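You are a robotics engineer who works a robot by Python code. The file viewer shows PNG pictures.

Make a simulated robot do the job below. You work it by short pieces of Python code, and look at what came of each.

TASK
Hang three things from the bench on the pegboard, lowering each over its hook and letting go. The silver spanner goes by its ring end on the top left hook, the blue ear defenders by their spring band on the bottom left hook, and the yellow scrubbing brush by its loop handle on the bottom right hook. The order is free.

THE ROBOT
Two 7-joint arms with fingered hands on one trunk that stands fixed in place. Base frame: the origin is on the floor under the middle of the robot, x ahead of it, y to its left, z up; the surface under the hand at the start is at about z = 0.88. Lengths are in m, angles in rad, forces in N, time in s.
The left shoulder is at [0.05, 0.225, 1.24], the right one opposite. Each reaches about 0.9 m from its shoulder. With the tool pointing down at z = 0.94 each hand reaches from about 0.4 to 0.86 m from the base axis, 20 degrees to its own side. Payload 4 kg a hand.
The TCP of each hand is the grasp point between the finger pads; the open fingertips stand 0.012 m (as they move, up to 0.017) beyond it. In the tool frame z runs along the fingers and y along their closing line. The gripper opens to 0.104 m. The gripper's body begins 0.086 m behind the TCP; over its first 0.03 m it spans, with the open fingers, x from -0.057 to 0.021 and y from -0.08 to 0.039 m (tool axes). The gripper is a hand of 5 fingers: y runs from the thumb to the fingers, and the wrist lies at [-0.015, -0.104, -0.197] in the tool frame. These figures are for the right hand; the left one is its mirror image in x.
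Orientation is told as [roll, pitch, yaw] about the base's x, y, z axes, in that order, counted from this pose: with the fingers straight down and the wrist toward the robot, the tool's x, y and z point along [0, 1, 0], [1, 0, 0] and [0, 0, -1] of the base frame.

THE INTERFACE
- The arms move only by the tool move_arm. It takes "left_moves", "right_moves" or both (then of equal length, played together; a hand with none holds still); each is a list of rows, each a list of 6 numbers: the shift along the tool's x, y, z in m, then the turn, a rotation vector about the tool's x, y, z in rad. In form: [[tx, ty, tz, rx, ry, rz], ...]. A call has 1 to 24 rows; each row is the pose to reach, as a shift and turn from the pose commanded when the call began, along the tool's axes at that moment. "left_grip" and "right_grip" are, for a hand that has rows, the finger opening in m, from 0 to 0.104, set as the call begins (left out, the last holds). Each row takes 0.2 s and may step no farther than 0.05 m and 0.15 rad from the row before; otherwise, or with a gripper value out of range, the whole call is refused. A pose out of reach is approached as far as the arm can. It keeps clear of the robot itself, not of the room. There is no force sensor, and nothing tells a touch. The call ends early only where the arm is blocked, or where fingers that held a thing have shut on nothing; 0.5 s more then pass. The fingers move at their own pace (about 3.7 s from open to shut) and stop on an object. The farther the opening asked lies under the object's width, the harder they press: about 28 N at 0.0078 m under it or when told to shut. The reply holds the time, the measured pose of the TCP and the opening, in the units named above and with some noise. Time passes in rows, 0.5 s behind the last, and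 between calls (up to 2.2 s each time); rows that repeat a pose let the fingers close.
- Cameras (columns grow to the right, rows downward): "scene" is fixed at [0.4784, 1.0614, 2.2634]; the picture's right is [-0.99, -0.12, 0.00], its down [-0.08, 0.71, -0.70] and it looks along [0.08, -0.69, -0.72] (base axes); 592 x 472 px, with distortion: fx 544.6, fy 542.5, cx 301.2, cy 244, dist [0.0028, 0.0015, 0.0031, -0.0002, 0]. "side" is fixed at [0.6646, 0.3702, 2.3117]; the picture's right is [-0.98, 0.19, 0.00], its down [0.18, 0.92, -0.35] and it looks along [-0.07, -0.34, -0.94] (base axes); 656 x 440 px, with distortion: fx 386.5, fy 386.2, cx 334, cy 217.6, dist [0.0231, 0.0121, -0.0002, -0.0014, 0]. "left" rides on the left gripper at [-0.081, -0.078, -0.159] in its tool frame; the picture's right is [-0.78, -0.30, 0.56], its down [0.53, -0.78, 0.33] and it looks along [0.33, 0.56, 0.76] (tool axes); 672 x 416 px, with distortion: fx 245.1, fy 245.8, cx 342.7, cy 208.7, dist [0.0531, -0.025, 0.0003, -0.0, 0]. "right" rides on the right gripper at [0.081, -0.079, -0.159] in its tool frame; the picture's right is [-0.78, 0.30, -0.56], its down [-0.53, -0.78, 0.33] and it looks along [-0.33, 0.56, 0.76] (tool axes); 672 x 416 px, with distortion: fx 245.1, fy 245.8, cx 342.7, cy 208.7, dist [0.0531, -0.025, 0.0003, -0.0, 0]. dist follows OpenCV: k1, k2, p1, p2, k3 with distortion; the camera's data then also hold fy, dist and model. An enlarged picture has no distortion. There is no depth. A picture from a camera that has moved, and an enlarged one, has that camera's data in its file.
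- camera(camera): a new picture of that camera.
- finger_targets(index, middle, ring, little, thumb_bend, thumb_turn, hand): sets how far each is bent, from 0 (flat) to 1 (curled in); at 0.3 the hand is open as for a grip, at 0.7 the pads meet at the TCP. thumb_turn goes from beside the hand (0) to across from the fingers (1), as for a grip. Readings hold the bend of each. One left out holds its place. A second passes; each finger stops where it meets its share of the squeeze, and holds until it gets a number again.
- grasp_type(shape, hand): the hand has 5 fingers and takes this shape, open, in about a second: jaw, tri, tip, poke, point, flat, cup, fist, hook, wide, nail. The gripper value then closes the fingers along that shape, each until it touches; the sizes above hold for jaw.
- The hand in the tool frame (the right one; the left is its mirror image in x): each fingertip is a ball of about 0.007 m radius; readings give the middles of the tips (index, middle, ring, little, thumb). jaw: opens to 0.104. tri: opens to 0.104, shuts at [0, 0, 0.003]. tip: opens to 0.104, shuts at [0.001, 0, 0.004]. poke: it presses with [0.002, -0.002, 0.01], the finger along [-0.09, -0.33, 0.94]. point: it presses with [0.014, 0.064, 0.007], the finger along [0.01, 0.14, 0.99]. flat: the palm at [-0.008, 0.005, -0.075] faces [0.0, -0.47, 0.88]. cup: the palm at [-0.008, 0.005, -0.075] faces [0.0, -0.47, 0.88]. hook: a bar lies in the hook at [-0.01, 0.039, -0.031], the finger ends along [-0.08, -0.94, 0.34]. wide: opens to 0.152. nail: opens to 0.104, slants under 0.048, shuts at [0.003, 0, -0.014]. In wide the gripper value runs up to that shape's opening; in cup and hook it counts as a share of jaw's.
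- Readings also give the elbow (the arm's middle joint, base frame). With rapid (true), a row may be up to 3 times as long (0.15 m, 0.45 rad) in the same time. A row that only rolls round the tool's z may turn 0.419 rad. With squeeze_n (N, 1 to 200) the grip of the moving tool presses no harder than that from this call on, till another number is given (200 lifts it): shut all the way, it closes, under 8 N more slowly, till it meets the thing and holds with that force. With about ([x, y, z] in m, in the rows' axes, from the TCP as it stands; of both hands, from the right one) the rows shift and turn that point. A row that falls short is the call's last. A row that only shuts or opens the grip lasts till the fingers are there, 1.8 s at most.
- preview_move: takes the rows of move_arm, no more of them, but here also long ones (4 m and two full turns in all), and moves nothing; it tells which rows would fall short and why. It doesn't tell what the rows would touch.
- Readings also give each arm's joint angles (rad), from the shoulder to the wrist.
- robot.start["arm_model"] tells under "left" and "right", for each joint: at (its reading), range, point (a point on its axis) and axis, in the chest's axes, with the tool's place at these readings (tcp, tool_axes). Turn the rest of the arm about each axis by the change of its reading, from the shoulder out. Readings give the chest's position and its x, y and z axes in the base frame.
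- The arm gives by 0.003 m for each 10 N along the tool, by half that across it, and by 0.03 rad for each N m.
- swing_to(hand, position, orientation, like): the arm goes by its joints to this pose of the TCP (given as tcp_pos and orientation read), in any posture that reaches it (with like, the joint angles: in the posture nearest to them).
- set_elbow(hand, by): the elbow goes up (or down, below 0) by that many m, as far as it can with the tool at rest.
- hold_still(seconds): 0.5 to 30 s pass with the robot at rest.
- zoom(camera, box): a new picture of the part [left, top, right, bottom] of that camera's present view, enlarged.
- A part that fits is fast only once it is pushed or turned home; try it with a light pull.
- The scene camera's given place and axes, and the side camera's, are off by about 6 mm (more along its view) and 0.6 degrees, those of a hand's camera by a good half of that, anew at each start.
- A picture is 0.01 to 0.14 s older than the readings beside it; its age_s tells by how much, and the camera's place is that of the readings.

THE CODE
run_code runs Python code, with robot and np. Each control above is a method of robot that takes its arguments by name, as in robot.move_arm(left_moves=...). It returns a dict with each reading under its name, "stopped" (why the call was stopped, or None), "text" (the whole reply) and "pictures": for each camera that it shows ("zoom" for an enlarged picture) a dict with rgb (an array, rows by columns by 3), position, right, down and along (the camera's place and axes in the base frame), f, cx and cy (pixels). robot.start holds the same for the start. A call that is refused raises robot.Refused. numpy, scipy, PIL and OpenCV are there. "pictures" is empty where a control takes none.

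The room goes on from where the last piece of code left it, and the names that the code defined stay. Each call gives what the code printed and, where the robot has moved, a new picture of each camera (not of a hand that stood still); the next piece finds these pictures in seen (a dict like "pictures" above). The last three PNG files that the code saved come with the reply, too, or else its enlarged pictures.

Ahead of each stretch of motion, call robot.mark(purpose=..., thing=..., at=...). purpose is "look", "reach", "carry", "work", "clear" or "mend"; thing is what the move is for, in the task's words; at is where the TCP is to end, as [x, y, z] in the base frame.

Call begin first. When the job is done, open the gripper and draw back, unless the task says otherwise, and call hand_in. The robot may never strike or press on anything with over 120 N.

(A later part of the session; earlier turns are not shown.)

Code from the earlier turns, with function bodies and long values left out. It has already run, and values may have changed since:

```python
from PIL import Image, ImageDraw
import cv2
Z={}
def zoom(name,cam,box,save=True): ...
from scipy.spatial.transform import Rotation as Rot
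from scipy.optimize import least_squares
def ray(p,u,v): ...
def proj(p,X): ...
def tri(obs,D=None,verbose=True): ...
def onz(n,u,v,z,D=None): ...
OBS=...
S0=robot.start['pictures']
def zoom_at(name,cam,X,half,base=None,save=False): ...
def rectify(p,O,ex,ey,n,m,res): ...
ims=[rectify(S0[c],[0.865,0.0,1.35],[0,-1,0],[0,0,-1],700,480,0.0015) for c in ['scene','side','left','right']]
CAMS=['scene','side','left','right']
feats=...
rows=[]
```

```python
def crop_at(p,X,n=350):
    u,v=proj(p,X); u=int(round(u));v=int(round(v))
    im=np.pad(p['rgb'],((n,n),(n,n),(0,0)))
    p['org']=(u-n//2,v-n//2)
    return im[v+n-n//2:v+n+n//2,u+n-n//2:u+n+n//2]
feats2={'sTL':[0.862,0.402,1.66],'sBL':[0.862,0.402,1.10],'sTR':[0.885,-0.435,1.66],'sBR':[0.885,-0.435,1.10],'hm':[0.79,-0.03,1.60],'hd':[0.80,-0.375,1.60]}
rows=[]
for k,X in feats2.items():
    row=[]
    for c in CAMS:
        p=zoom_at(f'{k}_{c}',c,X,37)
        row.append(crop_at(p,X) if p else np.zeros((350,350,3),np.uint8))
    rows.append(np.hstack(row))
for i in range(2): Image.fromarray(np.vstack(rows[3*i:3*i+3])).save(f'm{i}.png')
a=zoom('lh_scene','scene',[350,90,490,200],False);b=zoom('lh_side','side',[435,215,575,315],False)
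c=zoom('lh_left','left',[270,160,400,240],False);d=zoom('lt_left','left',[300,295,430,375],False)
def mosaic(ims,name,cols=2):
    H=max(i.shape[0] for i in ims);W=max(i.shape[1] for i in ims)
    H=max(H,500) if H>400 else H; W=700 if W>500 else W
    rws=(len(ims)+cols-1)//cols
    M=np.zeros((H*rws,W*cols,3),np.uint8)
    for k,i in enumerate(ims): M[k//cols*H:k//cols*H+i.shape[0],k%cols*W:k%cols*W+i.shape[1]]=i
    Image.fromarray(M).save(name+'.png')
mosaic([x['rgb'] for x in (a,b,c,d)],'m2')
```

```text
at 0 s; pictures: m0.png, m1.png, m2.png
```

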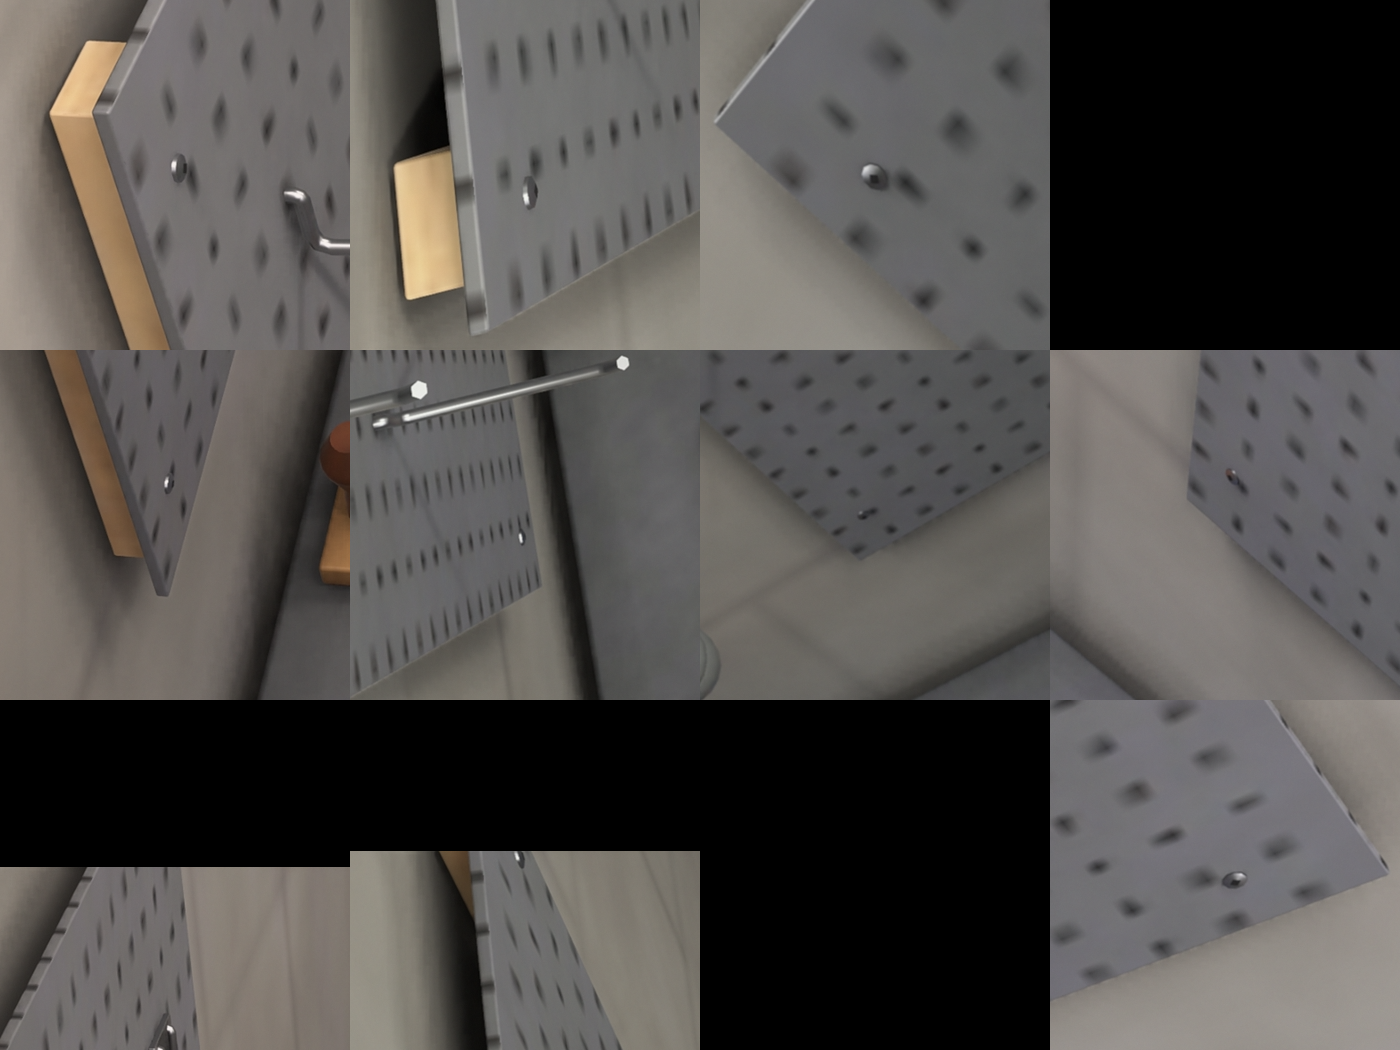

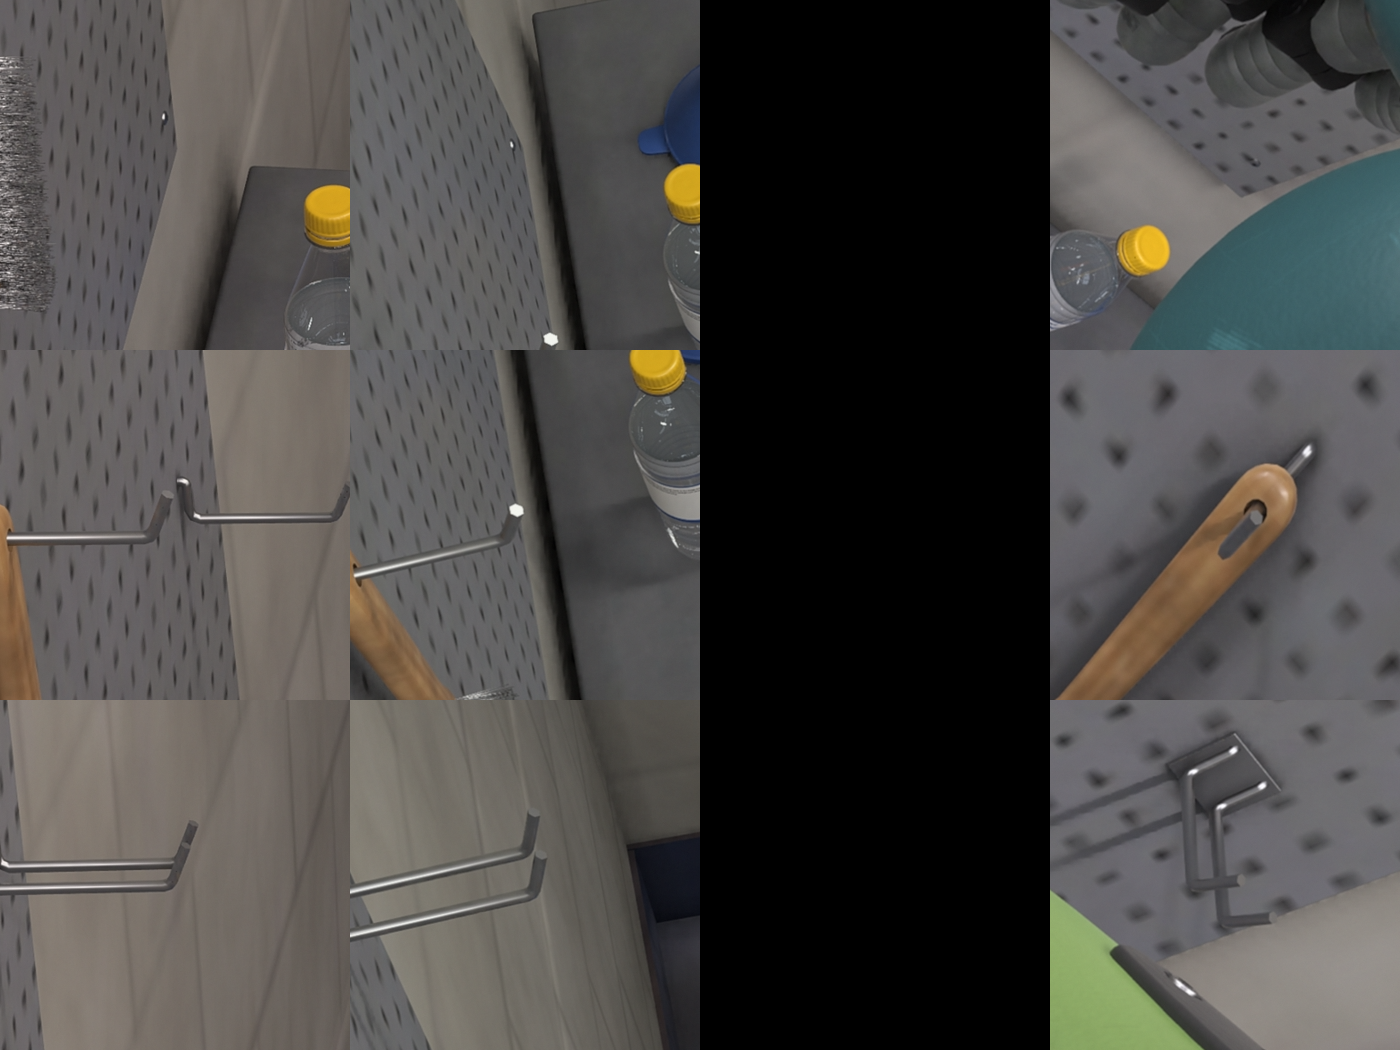

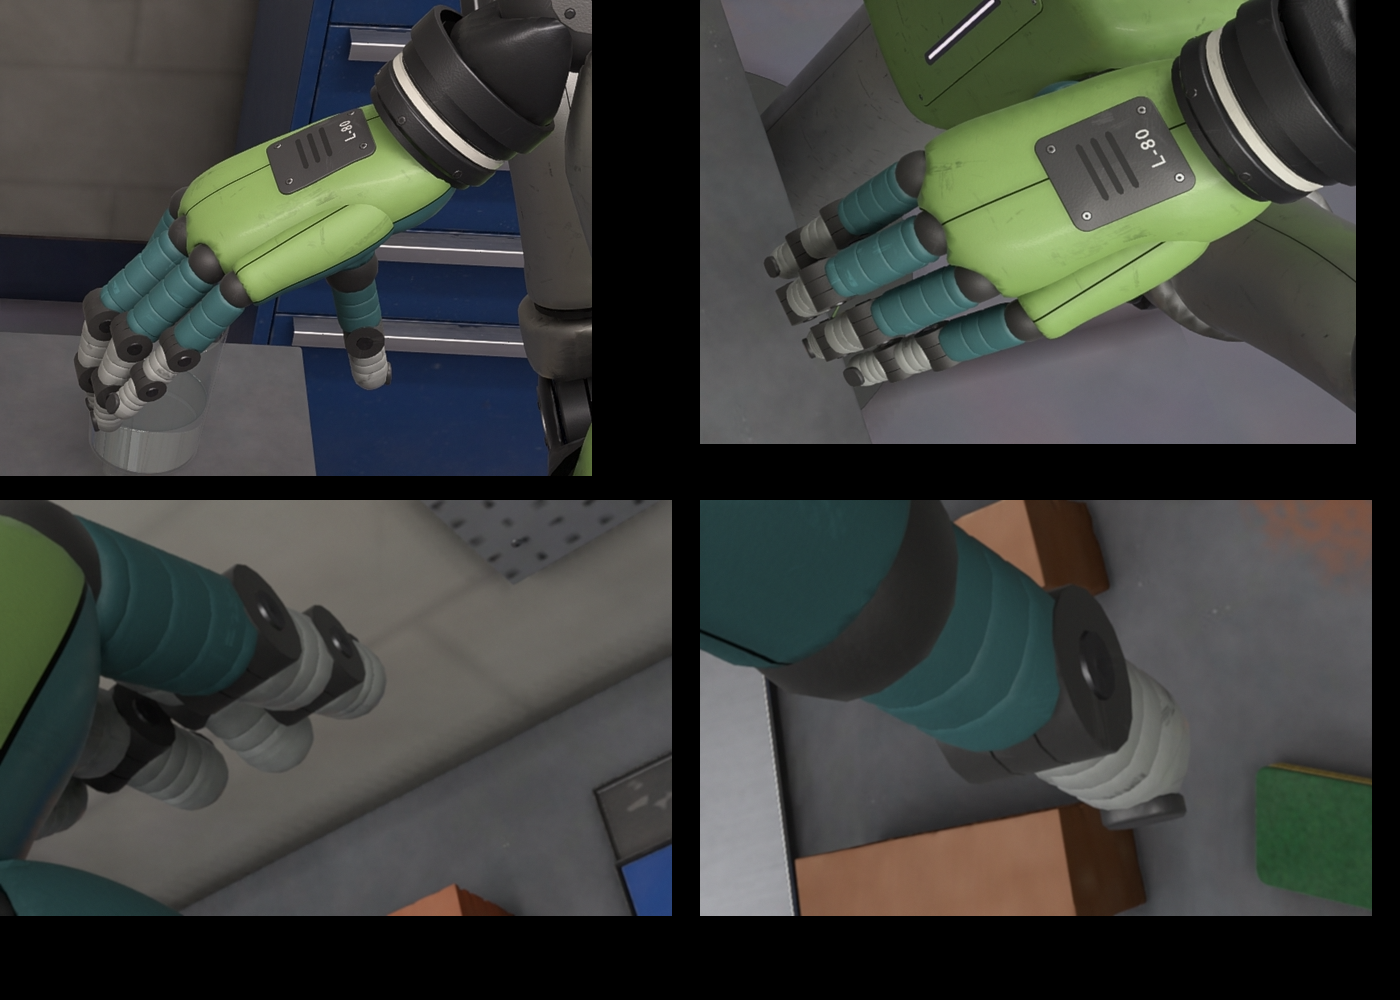

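```python
R0=np.array([[0,1,0],[1,0,0],[0,0,-1]],float).T
def Rof(o): return Rot.from_euler('xyz',o).as_matrix()@R0
def oof(R): return Rot.from_matrix(R@R0.T).as_euler('xyz')
def pose(r,h): return np.array(r[h+'_tcp_pos']),Rof(r[h+'_orientation'])
def camR(p):
    U,_,V=np.linalg.svd(np.array([p['right'],p['down'],p['along']]).T);return U@V
BO=[] # point, cam, pos, R, xy, sigma, frame
def camof(n): return n.split('_')[-1]
def add(pt,n,u,v,sig=1.5,frame=None):
    p=Z[n]; BO.append((pt,camof(n),np.array(p['position']),camR(p),np.array([(u-p['cx'])/p['f'],(v-p['cy'])/p['f']]),sig/p['f'],frame))
def addrect(pt,k,picks):
    for c,q in zip(CAMS,picks):
        if q is None: continue
        X=np.array(feats[k])+0.0004*((q[0]-175)*np.array([0,-1,0])+(q[1]-175)*np.array([-1,0,0]))
        add(pt,f'{k}_{c}',*proj(Z[f'{k}_{c}'],X))
def addcrop(pt,k,picks):
    for c,q in zip(CAMS,picks):
        if q is None: continue
        o=Z[f'{k}_{c}']['org']; add(pt,f'{k}_{c}',o[0]+q[0],o[1]+q[1])
addrect('lcd1','lcd',[(88,141),(72,143),(100,160),(74,128)])
addrect('lcd2','lcd',[(195,202),(178,205),(207,222),(181,190)])
addrect('lid','lid',[(218,194),(202,196),(224,217),(202,179)])
addrect('T_scratch','scratch',[(211,177),(190,183),(218,195),(190,167)])
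addrect('T_spots','spots',[(218,197),(194,204),(226,213),(192,185)])
addrect('shard','shard',[(273,213),(259,217),(282,236),(262,210)])
addrect('cap','cap',[(212,177),(164,198),None,(156,168)])
addrect('jar','jar',[(177,150),(145,161),(161,162),(136,134)])
addrect('T_sp','sponge',[None,(52,298),(101,329),None])
addcrop('sTL','sTL',[(180,167),(181,192),(174,177),None])
addcrop('sBL','sBL',[(169,133),(172,187),(164,164),(182,125)])
addcrop('sTR','sTR',[None,(170,158),None,(184,180)])
addcrop('sBR','sBR',[(165,117),(163,144),None,(204,161)])
addcrop('hm','hm',[(167,145),(166,160),None,(206,167)])
addcrop('hd','hd',[(186,145),(191,155),None,(189,180)])
addcrop('hd2','hd',[(193,124),(184,115),None,(223,218)])
for k,o in OBS.items():
    for n,u,v in o: add(k,n,u,v,sig=2 if ('tip' in k or k=='ring') else 4)
FL=pose(robot.start,'left');FR=pose(robot.start,'right')
add('Lthumb','lh_scene',371,373,4,FL)
add('Lmid','lh_left',277,236,6,FL);add('Lring','lh_left',190,273,6,FL);add('Lidx','lh_left',349,183,6,FL)
PRI={'Lthumb':([0,-0.0597,0.002],0.001),'Lmid':([0.011,0.059,0.004],0.001),'Lring':([0.028,0.0595,0],0.001),'Lidx':([-0.006,0.0585,0.003],0.001)}
CE={c:np.zeros(6) for c in CAMS}; PT={}
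def corr(c,pos,R,E=None):
    e=(E or CE)[c]; return pos+R@e[:3],R@Rot.from_rotvec(e[3:]).as_matrix()
def BA(verbose=True):
    global CE,PT,ZT
    names=sorted({o[0] for o in BO})
    X0=[]
    for n in names:
        if n in PT: X0.append(PT[n]);continue
        if n in PRI: X0.append(PRI[n][0]);continue
        A=np.eye(3)*1e-9;b=np.zeros(3)
        for o in BO:
            if o[0]==n:
                pos,R=corr(o[1],o[2],o[3]);d=R@np.r_[o[4],1];d/=np.linalg.norm(d)
                if o[6] is not None: pos=o[6][1].T@(pos-o[6][0]);d=o[6][1].T@d
                M=np.eye(3)-np.outer(d,d);A+=M;b+=M@pos
        X0.append(np.linalg.solve(A,b))
    x0=np.r_[np.concatenate([CE[c] for c in CAMS]),0.89,np.concatenate(X0)]
    def f(x):
        E={c:x[6*i:6*i+6] for i,c in enumerate(CAMS)};zt=x[24];P=dict(zip(names,x[25:].reshape(-1,3)))
        dR={c:Rot.from_rotvec(E[c][3:]).as_matrix() for c in CAMS}
        r=[]
        for pt,c,pos,R,xy,s,fr in BO:
            X=P[pt] if fr is None else fr[0]+fr[1]@P[pt]
            d=dR[c].T@(R.T@(X-pos)-E[c][:3]); r+=list((d[:2]/d[2]-xy)/s)
        for c in CAMS:
            k=1 if c in('scene','side') else 0.55
            r+=list(E[c]/(k*np.array([0.004,0.004,0.007,0.0065,0.0065,0.0065])))
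        for n in names:
            if n.startswith('T_'): r.append((P[n][2]-zt)/0.0002)
            if n in PRI: r+=list((P[n]-PRI[n][0])/PRI[n][1])
        for a,b,ax in [('sTL','sBL',[0,1]),('sTR','sBR',[0,1]),('sTL','sTR',[2]),('sBL','sBR',[2])]:
            r+=list((P[a]-P[b])[ax]/0.0005)
        for n in names:
            if n.startswith('Ls') and 'R'+n[1:] in P: r+=list((P[n]*[-1,1,1]-P['R'+n[1:]])/0.0005)
        return np.array(r)
    s=least_squares(f,x0,loss='soft_l1',f_scale=2,x_scale=0.01)
    x=s.x;CE={c:x[6*i:6*i+6] for i,c in enumerate(CAMS)};ZT=x[24];PT=dict(zip(names,x[25:].reshape(-1,3)))
    sd=np.sqrt(np.diag(np.linalg.pinv(s.jac.T@s.jac)))
    r=f(x)[:2*len(BO)].reshape(-1,2)
    print('rms',np.sqrt((r**2).mean()),'ZT',ZT,sd[24])
    for o,q in zip(BO,r):
        if np.abs(q).max()>2.5: print('big',o[0],o[1],q)
    for c in CAMS: print(c,CE[c])
    if verbose:
        for n,e in zip(names,sd[25:].reshape(-1,3)):
            if verbose is True or any(n.startswith(v) for v in verbose): print(n,PT[n],e)
BA()
def cz(n):
    p=dict(Z[n]); pos,R=corr(camof(n),np.array(p['position']),camR(p))
    p['position']=pos;p['right'],p['down'],p['along']=R.T;return p
class CZ_:
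    def __getitem__(s,n): return cz(n)
C=CZ_()
a=zoom('rh_scene','scene',[360,0,470,90],False);b=zoom('rh_side','side',[380,15,510,115],False)
c=zoom('rh_right','right',[330,155,440,225],False);d=zoom('rt_right','right',[270,290,380,360],False)
mosaic([x['rgb'] for x in (a,b,c,d)],'m2')
```

```text
rms 0.2830692708392968 ZT 0.8833469315863084 0.004377636397610187
scene [-0.0007 -0.002  -0.0017 -0.0056  0.0005 -0.0015]
side [-0.0011 -0.001   0.0027 -0.0001 -0.0015 -0.0052]
left [-0.0031  0.0014  0.0051  0.0037 -0.0028  0.0011]
right [-0.0008  0.0019 -0.0021 -0.0018  0.0002 -0.0088]
Lidx [-0.0061  0.0584  0.0031] [0.0008 0.0009 0.0009]
Lmid [0.0109 0.059  0.0041] [0.0008 0.0009 0.0009]
Lring [ 0.0278  0.0598 -0.0001] [0.0009 0.0009 0.0009]
Lthumb [-0.0001 -0.0596  0.0019] [0.001  0.0009 0.001 ]
T_scratch [0.3974 0.0897 0.8833] [0.0015 0.0014 0.0044]
T_sp [0.2004 0.5386 0.8834] [0.0018 0.0021 0.0044]
T_spots [ 0.1892 -0.0434  0.8833] [0.0018 0.0018 0.0044]
cap [ 0.7943 -0.4101  1.0984] [0.003  0.0034 0.0038]
h1_bend [0.813  0.3465 1.5846] [0.0024 0.0016 0.0017]
h1_root [0.8579 0.3482 1.582 ] [0.0026 0.0017 0.0017]
h1_tip [0.8052 0.3466 1.6025] [0.0023 0.0015 0.0015]
h2_bend [0.7785 0.3459 1.3841] [0.0024 0.0016 0.0024]
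h2_root [0.8575 0.3485 1.3789] [0.0027 0.0018 0.0025]
h2_tip [0.7702 0.3455 1.4022] [0.0022 0.0015 0.0021]
h3_bend [ 0.8145 -0.3873  1.3834] [0.0032 0.0051 0.0047]
h3_root [ 0.8837 -0.3858  1.379 ] [0.0035 0.0052 0.0048]
h3_tip [ 0.8063 -0.3882  1.4014] [0.003  0.0037 0.0031]
hd [ 0.7958 -0.3769  1.6048] [0.0029 0.0031 0.0017]
hd2 [ 0.7967 -0.3987  1.6048] [0.0029 0.0032 0.0017]
hm [ 0.7939 -0.0338  1.6042] [0.0025 0.0017 0.0016]
jar [0.7569 0.0673 0.9844] [0.0024 0.0016 0.004 ]
jaw1 [0.3529 0.0255 0.8886] [0.0017 0.0019 0.0053]
jaw2 [0.3457 0.0407 0.8889] [0.0017 0.0018 0.0052]
lcd1 [0.427  0.316  0.9118] [0.0014 0.0013 0.0042]
lcd2 [0.4023 0.273  0.9115] [0.0014 0.0013 0.0042]
lid [0.7467 0.4078 0.8862] [0.0023 0.0017 0.0044]
ring [0.5062 0.0638 0.8918] [0.0017 0.0015 0.0045]
sBL [0.8601 0.4052 1.1233] [0.0026 0.0018 0.0033]
sBR [ 0.89   -0.4407  1.1234] [0.0033 0.0033 0.0033]
sTL [0.86   0.4051 1.6609] [0.0025 0.0017 0.0015]
sTR [ 0.8901 -0.4407  1.6609] [0.0033 0.0033 0.0015]
shard [0.594  0.0219 0.883 ] [0.0019 0.0016 0.0045]
at 0 s; pictures: m2.png
```

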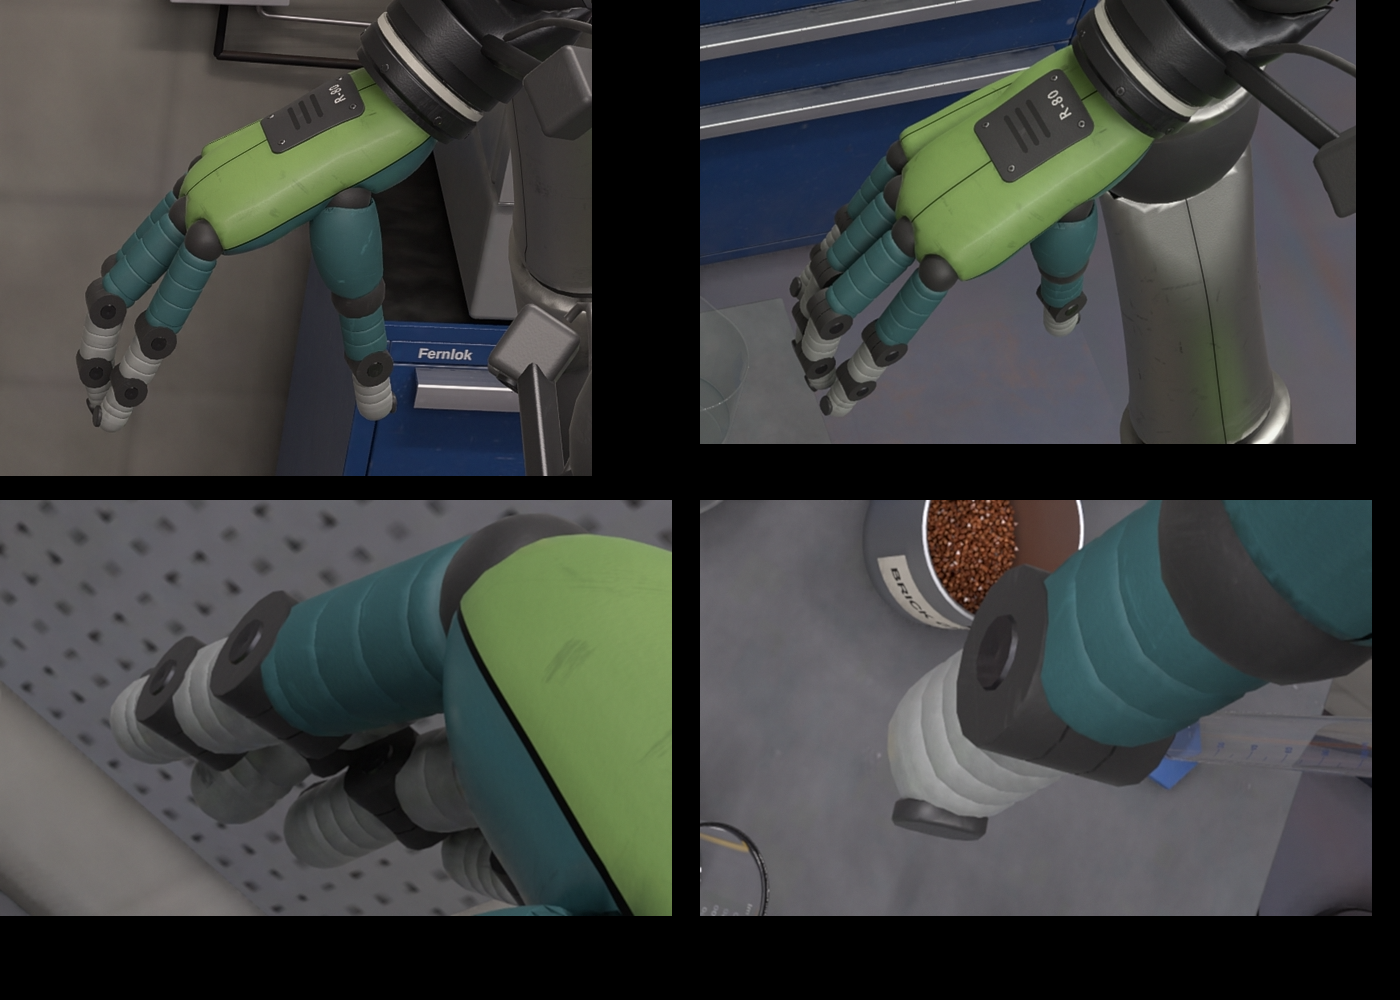

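```python
for k,(a,b) in {'Ls1':((276,153),(351,149)),'Ls2':((290,181),(387,216)),'Ls3':((353,115),(442,109)),'Ls4':((364,146),(480,177))}.items():
    add(k,'lh_scene',*a,1.2,FL);add(k,'lh_side',*b,1.2,FL)
for k,(a,b) in {'Rs1':((279,140),(312,168)),'Rs2':((269,121),(287,125)),'Rs3':((354,107),(382,123)),'Rs4':((340,79),(354,78))}.items():
    add(k,'rh_scene',*a,1.2,FR);add(k,'rh_side',*b,1.2,FR)
add('Rthumb','rh_scene',376,404,3,FR);add('Ridx','rh_scene',113,416,3,FR)
add('Rmid','rh_right',235,279,6,FR);add('Rring','rh_right',326,326,6,FR);add('Ridx','rh_right',153,220,6,FR)
for k in ['thumb','mid','ring','idx']: PRI['R'+k]=(list(np.array(PRI['L'+k][0])*[-1,1,1]),0.001)
BA(['h','s','L','R','ring','jaw'])
zoom('ed_left','left',[392,222,482,285],False)
ims=[rectify(C['ed_'+c],[0.56,0.34,0.92],[0,-1,0],[-1,0,0],700,500,0.0004) for c in CAMS]
mosaic(ims,'m0')
ims=[rectify(C['sp_'+c],[0.43,0.048,0.888],[1,0,0],[0,-1,0],1400,400,0.00014) for c in CAMS]
Image.fromarray(np.vstack(ims)).save('m1.png')
ims=[rectify(C['br_'+c],[0.28,-0.13,0.92],[0,-1,0],[-1,0,0],460,700,0.0003) for c in ['scene','side','right']]
Image.fromarray(np.hstack(ims)).save('m2.png')
```

```text
rms 0.474974197226791 ZT 0.8807976383579683 0.0032897498176005634
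big Ls1 scene [ 0.8407 -3.7908]
scene [ 0.0002 -0.0014 -0.003  -0.0061 -0.0004 -0.0025]
side [-0.0014 -0.0001  0.0028 -0.0001 -0.0017 -0.0064]
left [-0.003   0.0012  0.0058  0.0024 -0.003   0.0003]
right [-0.0013  0.0028 -0.0013 -0.0006 -0.0001 -0.0099]
Lidx [-0.0061  0.0583  0.0032] [0.0008 0.0009 0.0009]
Lmid [0.0109 0.0589 0.0041] [0.0008 0.0009 0.0009]
Lring [ 0.0278  0.0597 -0.    ] [0.0008 0.0009 0.0009]
Ls1 [ 0.0013  0.0001 -0.1145] [0.0008 0.0009 0.0012]
Ls2 [ 0.0252 -0.0003 -0.1148] [0.0008 0.0009 0.001 ]
Ls3 [ 0.0008 -0.0277 -0.1291] [0.0007 0.0009 0.001 ]
Ls4 [ 0.0252 -0.0266 -0.1306] [0.0008 0.0009 0.001 ]
Lthumb [-0.     -0.0596  0.002 ] [0.001  0.0009 0.0009]
Ridx [0.0063 0.0583 0.0027] [0.0008 0.0008 0.0008]
Rmid [-0.011   0.0593  0.0037] [0.0008 0.0009 0.0009]
Rring [-0.0277  0.0598 -0.0001] [0.0008 0.0009 0.0009]
Rs1 [-0.0013  0.     -0.1153] [0.0008 0.0009 0.0011]
Rs2 [-0.0251 -0.0004 -0.1144] [0.0009 0.0009 0.001 ]
Rs3 [-0.001  -0.0278 -0.1294] [0.0008 0.0009 0.001 ]
Rs4 [-0.0252 -0.0267 -0.1306] [0.0008 0.0009 0.001 ]
Rthumb [ 0.0001 -0.0598  0.0022] [0.001  0.0009 0.0009]
h1_bend [0.8134 0.3475 1.5836] [0.0019 0.0013 0.0013]
h1_root [0.8584 0.3492 1.5809] [0.002  0.0013 0.0013]
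h1_tip [0.8056 0.3475 1.6015] [0.0017 0.0012 0.0011]
h2_bend [0.7789 0.3468 1.3829] [0.0019 0.0014 0.0019]
h2_root [0.858  0.3496 1.3776] [0.0021 0.0015 0.002 ]
h2_tip [0.7706 0.3464 1.4009] [0.0016 0.0012 0.0016]
h3_bend [ 0.8159 -0.3871  1.3819] [0.0024 0.0044 0.0044]
h3_root [ 0.8852 -0.3854  1.3775] [0.0026 0.0044 0.0045]
h3_tip [ 0.8077 -0.388   1.4   ] [0.0021 0.0026 0.0026]
hd [ 0.7972 -0.3771  1.6035] [0.002  0.0016 0.0012]
hd2 [ 0.7981 -0.3989  1.6034] [0.002  0.0017 0.0012]
hm [ 0.7948 -0.0334  1.6029] [0.0018 0.0007 0.0011]
jaw1 [0.353  0.0254 0.8861] [0.0014 0.0014 0.0045]
jaw2 [0.3458 0.0407 0.8863] [0.0013 0.0013 0.0044]
ring [0.5065 0.0641 0.8893] [0.0013 0.0009 0.0035]
sBL [0.8605 0.4064 1.1214] [0.0019 0.0015 0.0025]
sBR [ 0.8916 -0.4405  1.1215] [0.0023 0.0018 0.0025]
sTL [0.8605 0.4062 1.66  ] [0.0019 0.0014 0.0011]
sTR [ 0.8916 -0.4405  1.6598] [0.0023 0.0018 0.0011]
shard [0.5945 0.0222 0.8805] [0.0014 0.0009 0.0035]
at 0 s; pictures: m0.png, m1.png, m2.png
```

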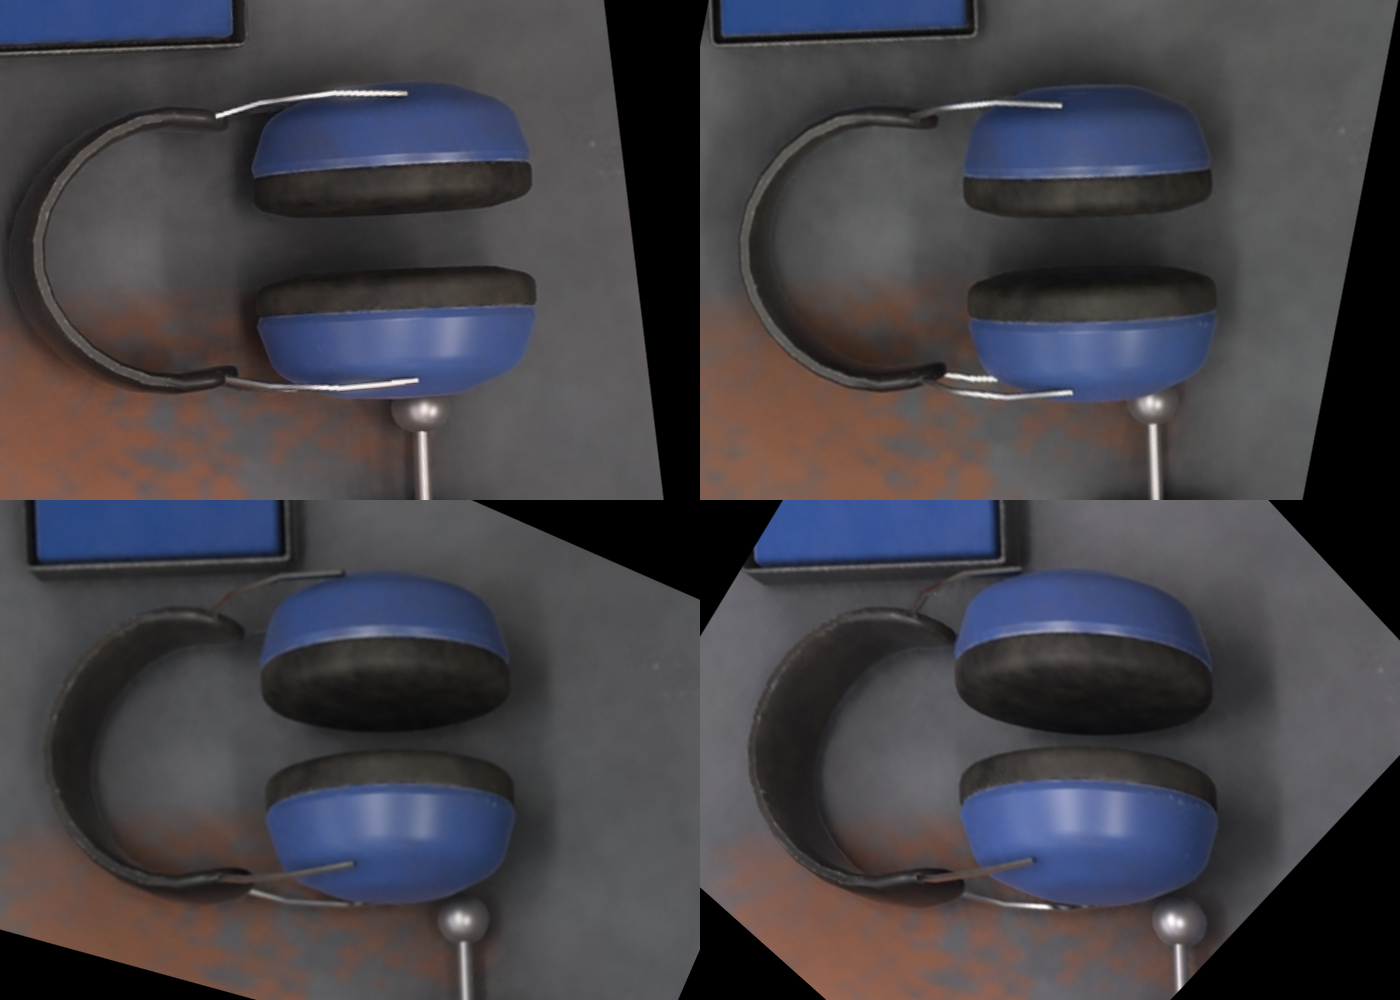

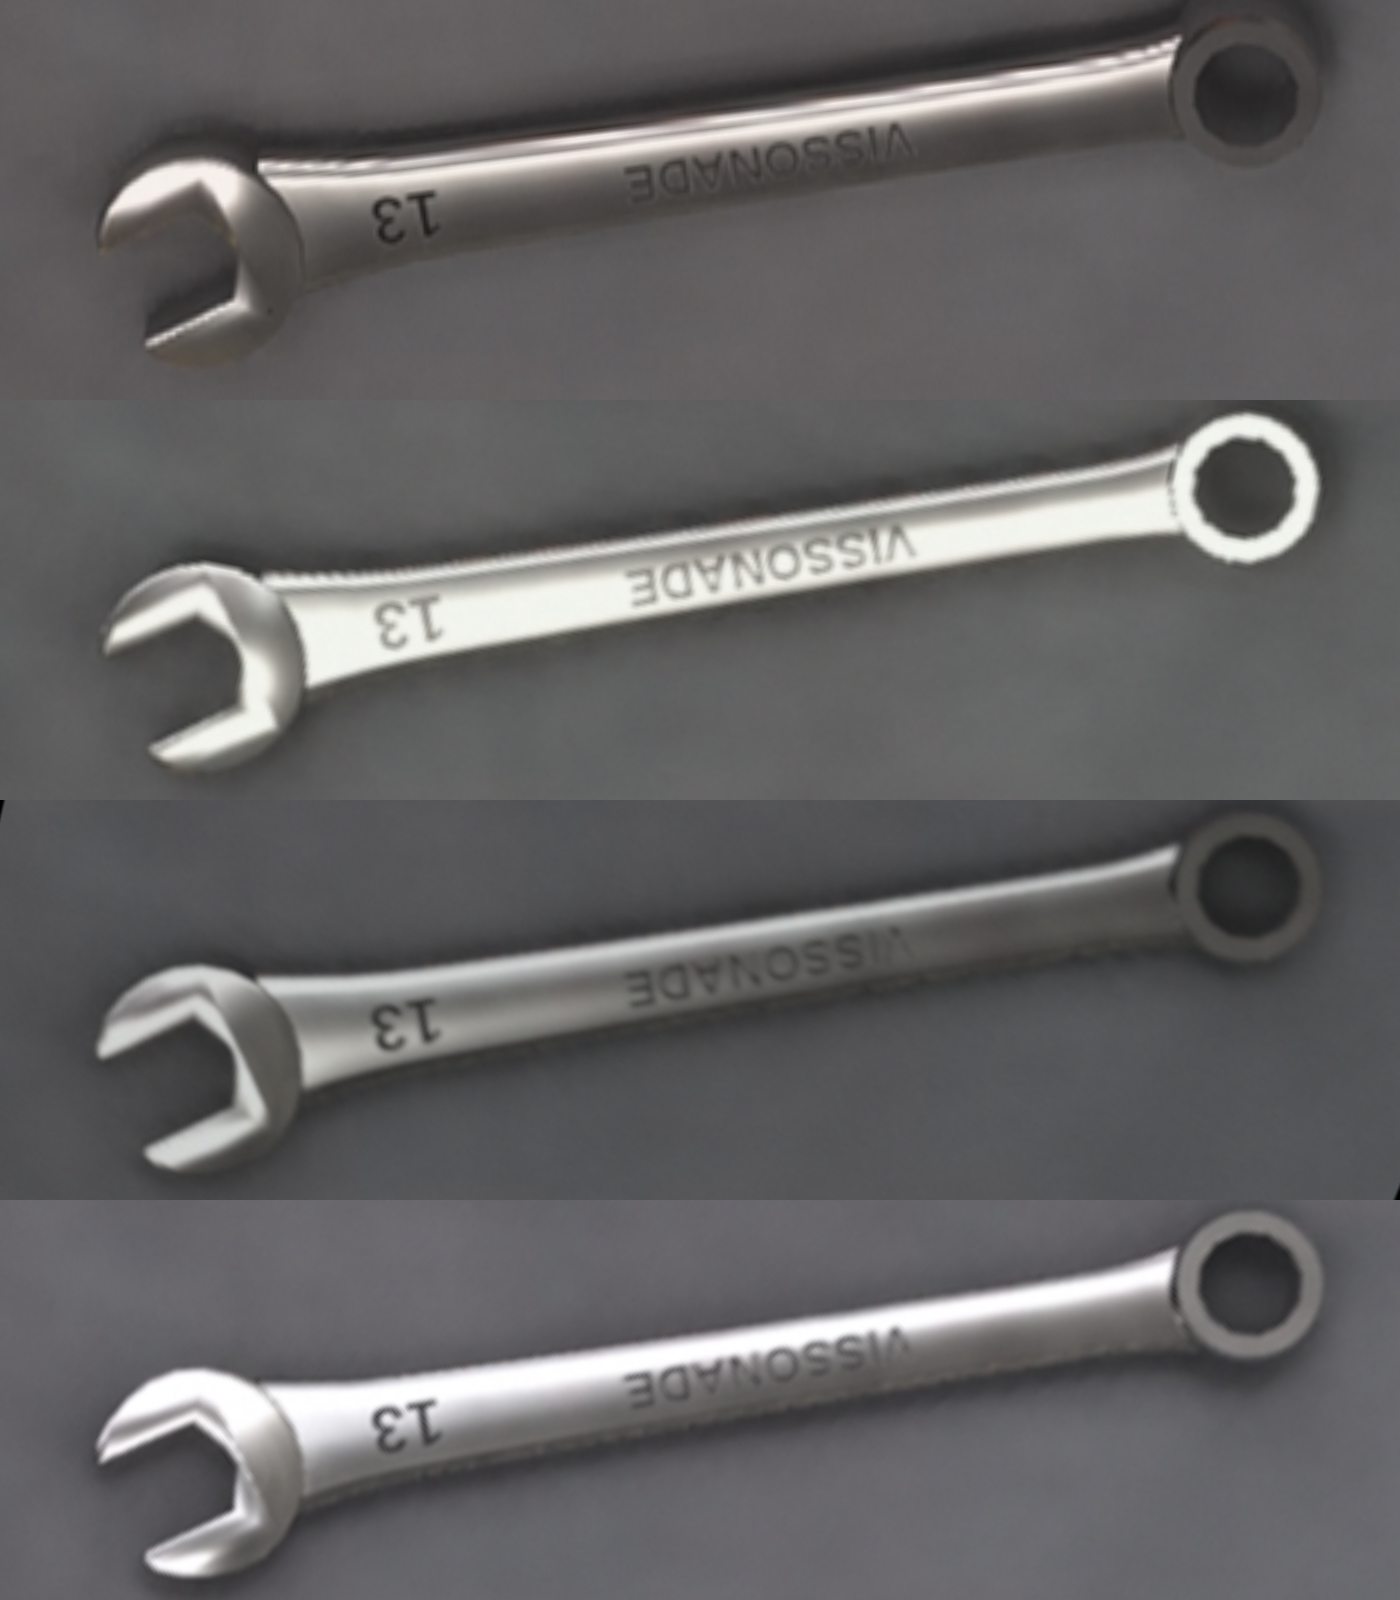

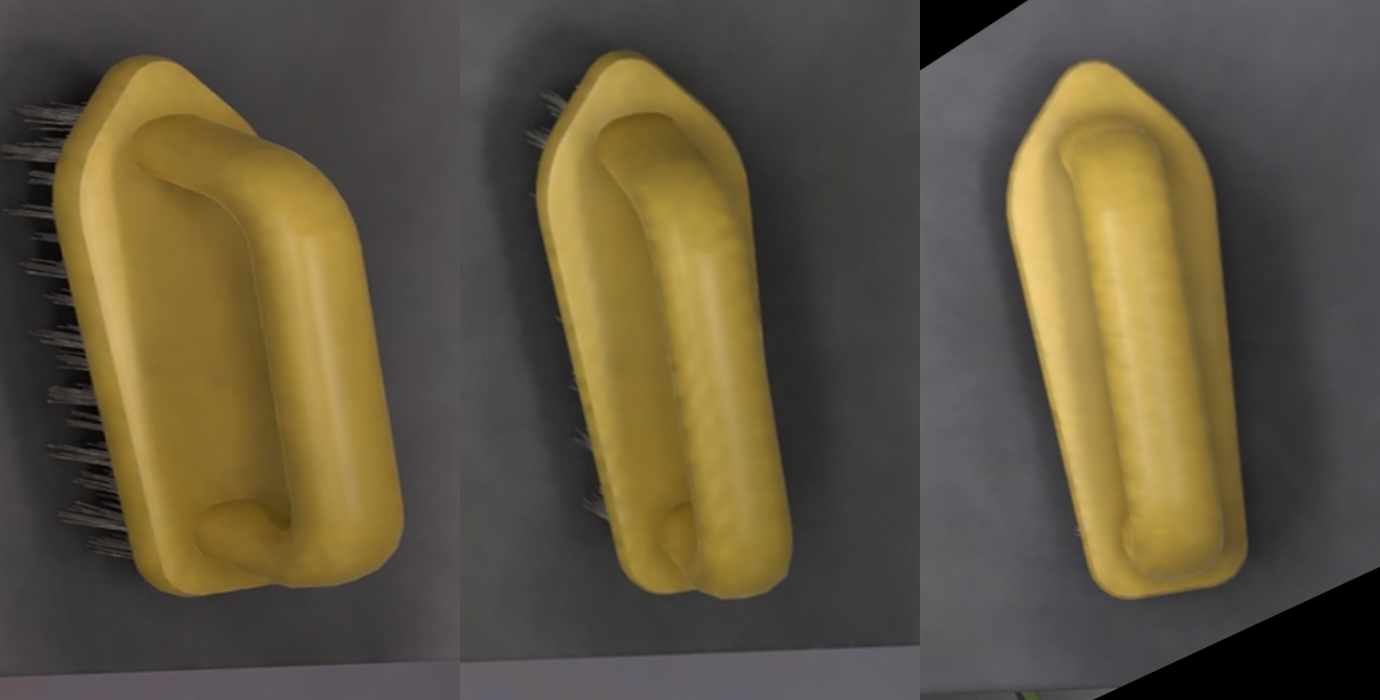

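```python
def rtri(pref,O,ex,ey,cen,res,picks):
    obs=[]
    for c,q in picks.items():
        X=np.array(O)+res*((q[0]-cen[0])*np.array(ex)+(q[1]-cen[1])*np.array(ey))
        obs.append((pref+c,*proj(C[pref+c],X)))
    return tri(obs,C)
e=lambda *p: rtri('ed_',[0.56,0.34,0.92],[0,-1,0],[-1,0,0],(350,250),0.0004,{c:q for c,q in zip(CAMS,p) if q})
print('wire ends');w1=e((407,93),(361,105),(344,73),(321,69));w2=e((418,380),(372,393),(354,363),(334,360))
print('wire starts');w3=e((217,117),(213,119),(215,114),(216,112));w4=e((226,378),(222,378),(223,378),(221,376))
print('ball');e((421,406),(455,404),(463,421),(479,423))
print('apex');e((38,253),(45,253),(52,253),(54,253))
b=lambda **p: rtri('br_',[0.28,-0.13,0.92],[0,-1,0],[-1,0,0],(230,350),0.0003,p)
print('brush tip');b(scene=(155,58),side=(168,55),right=(170,62))
print('bar');b(scene=(316,300),side=(251,318),right=(213,277));b(scene=(342,480),side=(277,498),right=(242,455))
print('posts');b(scene=(172,148),side=(176,147),right=(183,150));b(scene=(236,535),side=(238,535),right=(242,535))
print('hand joints (right, tool frame)')
for k,(a,c) in {'imcp':((203,239),(237,271)),'ipip':((158,344),(191,355)),'idip':((131,393),(156,391)),'mpip':((107,311),(136,326)),'mdip':((96,373),(120,373)),'tip':((374,369),(366,309))}.items():
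    X=tri([('rh_scene',*a),('rh_side',*c)],C,False);print(k,FR[1].T@(X-FR[0]))
AM=robot.start['arm_model'];CH=np.array([0,0,1.24])
def fk(h,q,pts=False):
    m=AM[h];R=np.eye(3);t=np.zeros(3);P=[]
    for i in range(7):
        a=np.array(m['axis'][i]);a=a/np.linalg.norm(a);p=np.array(m['point'][i])
        P.append(R@p+t+CH)
        Ri=Rot.from_rotvec(a*(q[i]-m['at'][i])).as_matrix()
        t=t+R@(p-Ri@p);R=R@Ri
    U,_,V=np.linalg.svd(np.array(m['tool_axes']).T)
    out=(R@np.array(m['tcp'])+t+CH,R@U@V)
    return out+(np.array(P),) if pts else out
def ik(h,p,R,q0,w=0.002):
    rg=np.array(AM[h]['range']);q0=np.clip(q0,rg[:,0]+1e-3,rg[:,1]-1e-3)
    def f(q):
        pp,RR=fk(h,q);return np.r_[pp-p,0.3*Rot.from_matrix(RR@R.T).as_rotvec(),w*(q-q0)]
    s=least_squares(f,q0,bounds=(rg[:,0],rg[:,1]));return s.x,np.linalg.norm(s.fun[:6])
print(fk('left',np.zeros(7),True))
a=zoom('gl_scene','scene',[360,185,430,250],False);b_=zoom('gl_side','side',[335,75,425,180],False);c=zoom('gl_right','right',[235,325,345,415],False)
mosaic([x['rgb'] for x in (a,b_,c)],'m2')
```

```text
wire ends
[0.619  0.3362 0.9539] res mm [0.3 0.3 0.4 0.2]
[0.507  0.3318 0.9538] res mm [0.3 0.4 0.3 0.4]
wire starts
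[0.6135 0.3938 0.9215] res mm [0.5 1.4 0.4 1.5]
[0.5088 0.3907 0.9217] res mm [0.2 0.5 0.5 0.3]
ball
[0.4966 0.2976 0.8957] res mm [1.4 1.4 0.5 0.1]
apex
[0.5596 0.4618 0.9144] res mm [0.7 1.4 1.1 1. ]
brush tip
[ 0.3671 -0.1129  0.914 ] res mm [0.2 0.6 0.4]
bar
[ 0.3005 -0.1215  0.9587] res mm [0.6 0.8 0.6]
[ 0.2485 -0.1294  0.9585] res mm [1.  1.  1.6]
posts
[ 0.3401 -0.1158  0.9161] res mm [0.2 0.6 0.5]
[ 0.2241 -0.1335  0.918 ] res mm [0.  0.4 0.4]
hand joints (right, tool frame)
imcp [ 0.0113  0.0297 -0.0802]
ipip [ 0.0157  0.0437 -0.036 ]
idip [ 0.0119  0.0529 -0.0108]
mpip [-0.0031  0.0633 -0.0417]
mdip [-0.0007  0.0664 -0.0138]
tip [ 0.0078 -0.0532 -0.0179]
(array([0.0147, 0.2101, 0.3396]), array([[-0.    ,  0.7987, -0.6017],
       [ 1.    ,  0.0002,  0.0002],
       [ 0.0002, -0.6017, -0.7987]]), array([[0.05  , 0.155 , 1.24  ],
       [0.05  , 0.225 , 1.24  ],
       [0.05  , 0.2249, 1.135 ],
       [0.07  , 0.225 , 0.89  ],
       [0.05  , 0.225 , 0.7845],
       [0.05  , 0.225 , 0.56  ],
       [0.05  , 0.2251, 0.505 ]]))
at 0 s; pictures: m2.png
```

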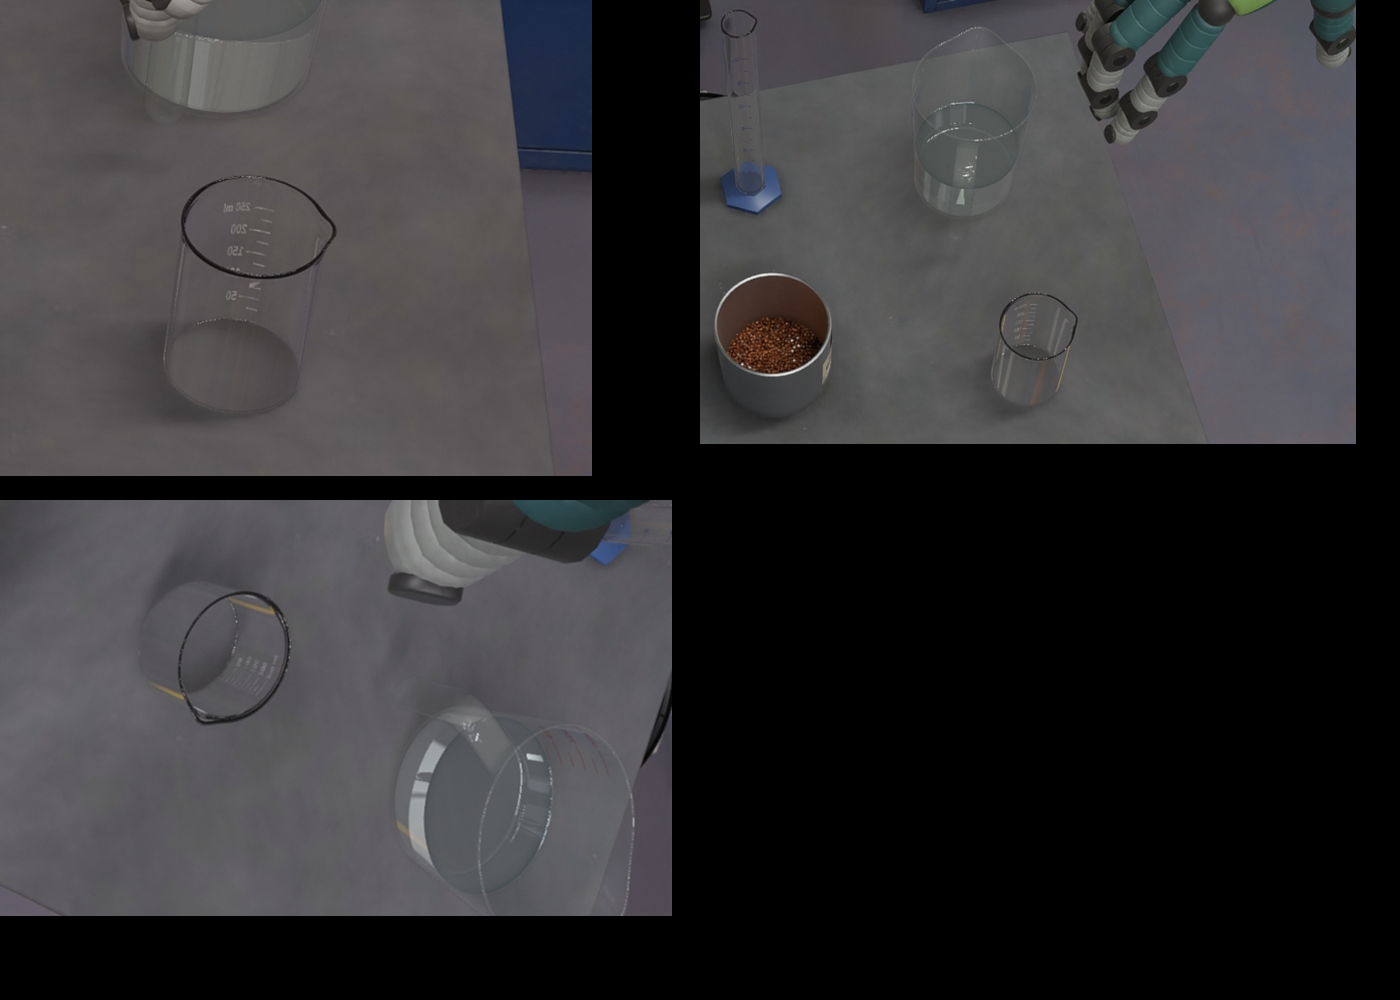

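```python
print('beaker rim');tri([('gl_scene',255,226),('gl_side',337,326),('gl_right',234,156)],C)
print('jug rim');tri([('gl_side',273,88),('gl_right',556,335)],C)
def rows_from(P0,R0_,poses):
    return [list(map(float,np.r_[R0_.T@(p-P0),Rot.from_matrix(R0_.T@R).as_rotvec()])) for p,R in poses]
u_=np.array([-0.025,0.987,-0.158]);u_/=np.linalg.norm(u_)
w_=np.array([0.987,0.025,0]);w_/=np.linalg.norm(w_)
R_ed=np.array([u_,w_,np.cross(u_,w_)]).T
print(oof(R_ed))
r=robot.preview_move(left_moves=rows_from(*FL,[(np.array([0.6,0.33,1.05]),R_ed),(np.array([0.6,0.32,0.925]),R_ed)]))
print(r)
ims=[rectify(C['rh_scene'],FR[0]+FR[1]@[0.003,0,-0.05],FR[1][:,1],FR[1][:,2],700,600,0.00025),rectify(C['lh_scene'],FL[0]+FL[1]@[0.0,0,-0.05],FL[1][:,1],FL[1][:,2],700,600,0.00025)]
for im in ims:
    for k in range(-8,9): cv2.line(im,(350+40*k,0),(350+40*k,600),(255,255,0) if k==0 else (90,90,160),1)
    for k in range(0,15): cv2.line(im,(0,20+40*k),(700,20+40*k),(255,255,0) if k==12 else (90,90,160),1)
Image.fromarray(np.hstack(ims)).save('m0.png')
```

```text
beaker rim
[ 0.3352 -0.3471  0.9751] res mm [0.2 0.3 0.3]
jug rim
[ 0.3465 -0.5856  1.0173] res mm [0.4 0.4]
[-0.1587  0.      0.0253]
{'stopped': None, 'text': 'every row is in reach\nleft fingertips at the last pose, as now bent (base frame): [[0.658, 0.315, 0.923], [0.658, 0.332, 0.92], [0.659, 0.349, 0.921], [0.655, 0.367, 0.937], [0.541, 0.318, 0.923]]', 'every row is in reach': '', 'left fingertips at the last pose, as now bent (base frame)': [[0.658, 0.315, 0.923], [0.658, 0.332, 0.92], [0.659, 0.349, 0.921], [0.655, 0.367, 0.937], [0.541, 0.318, 0.923]], 'pictures': {}}
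at 0 s; pictures: scene, side, m0.png
```

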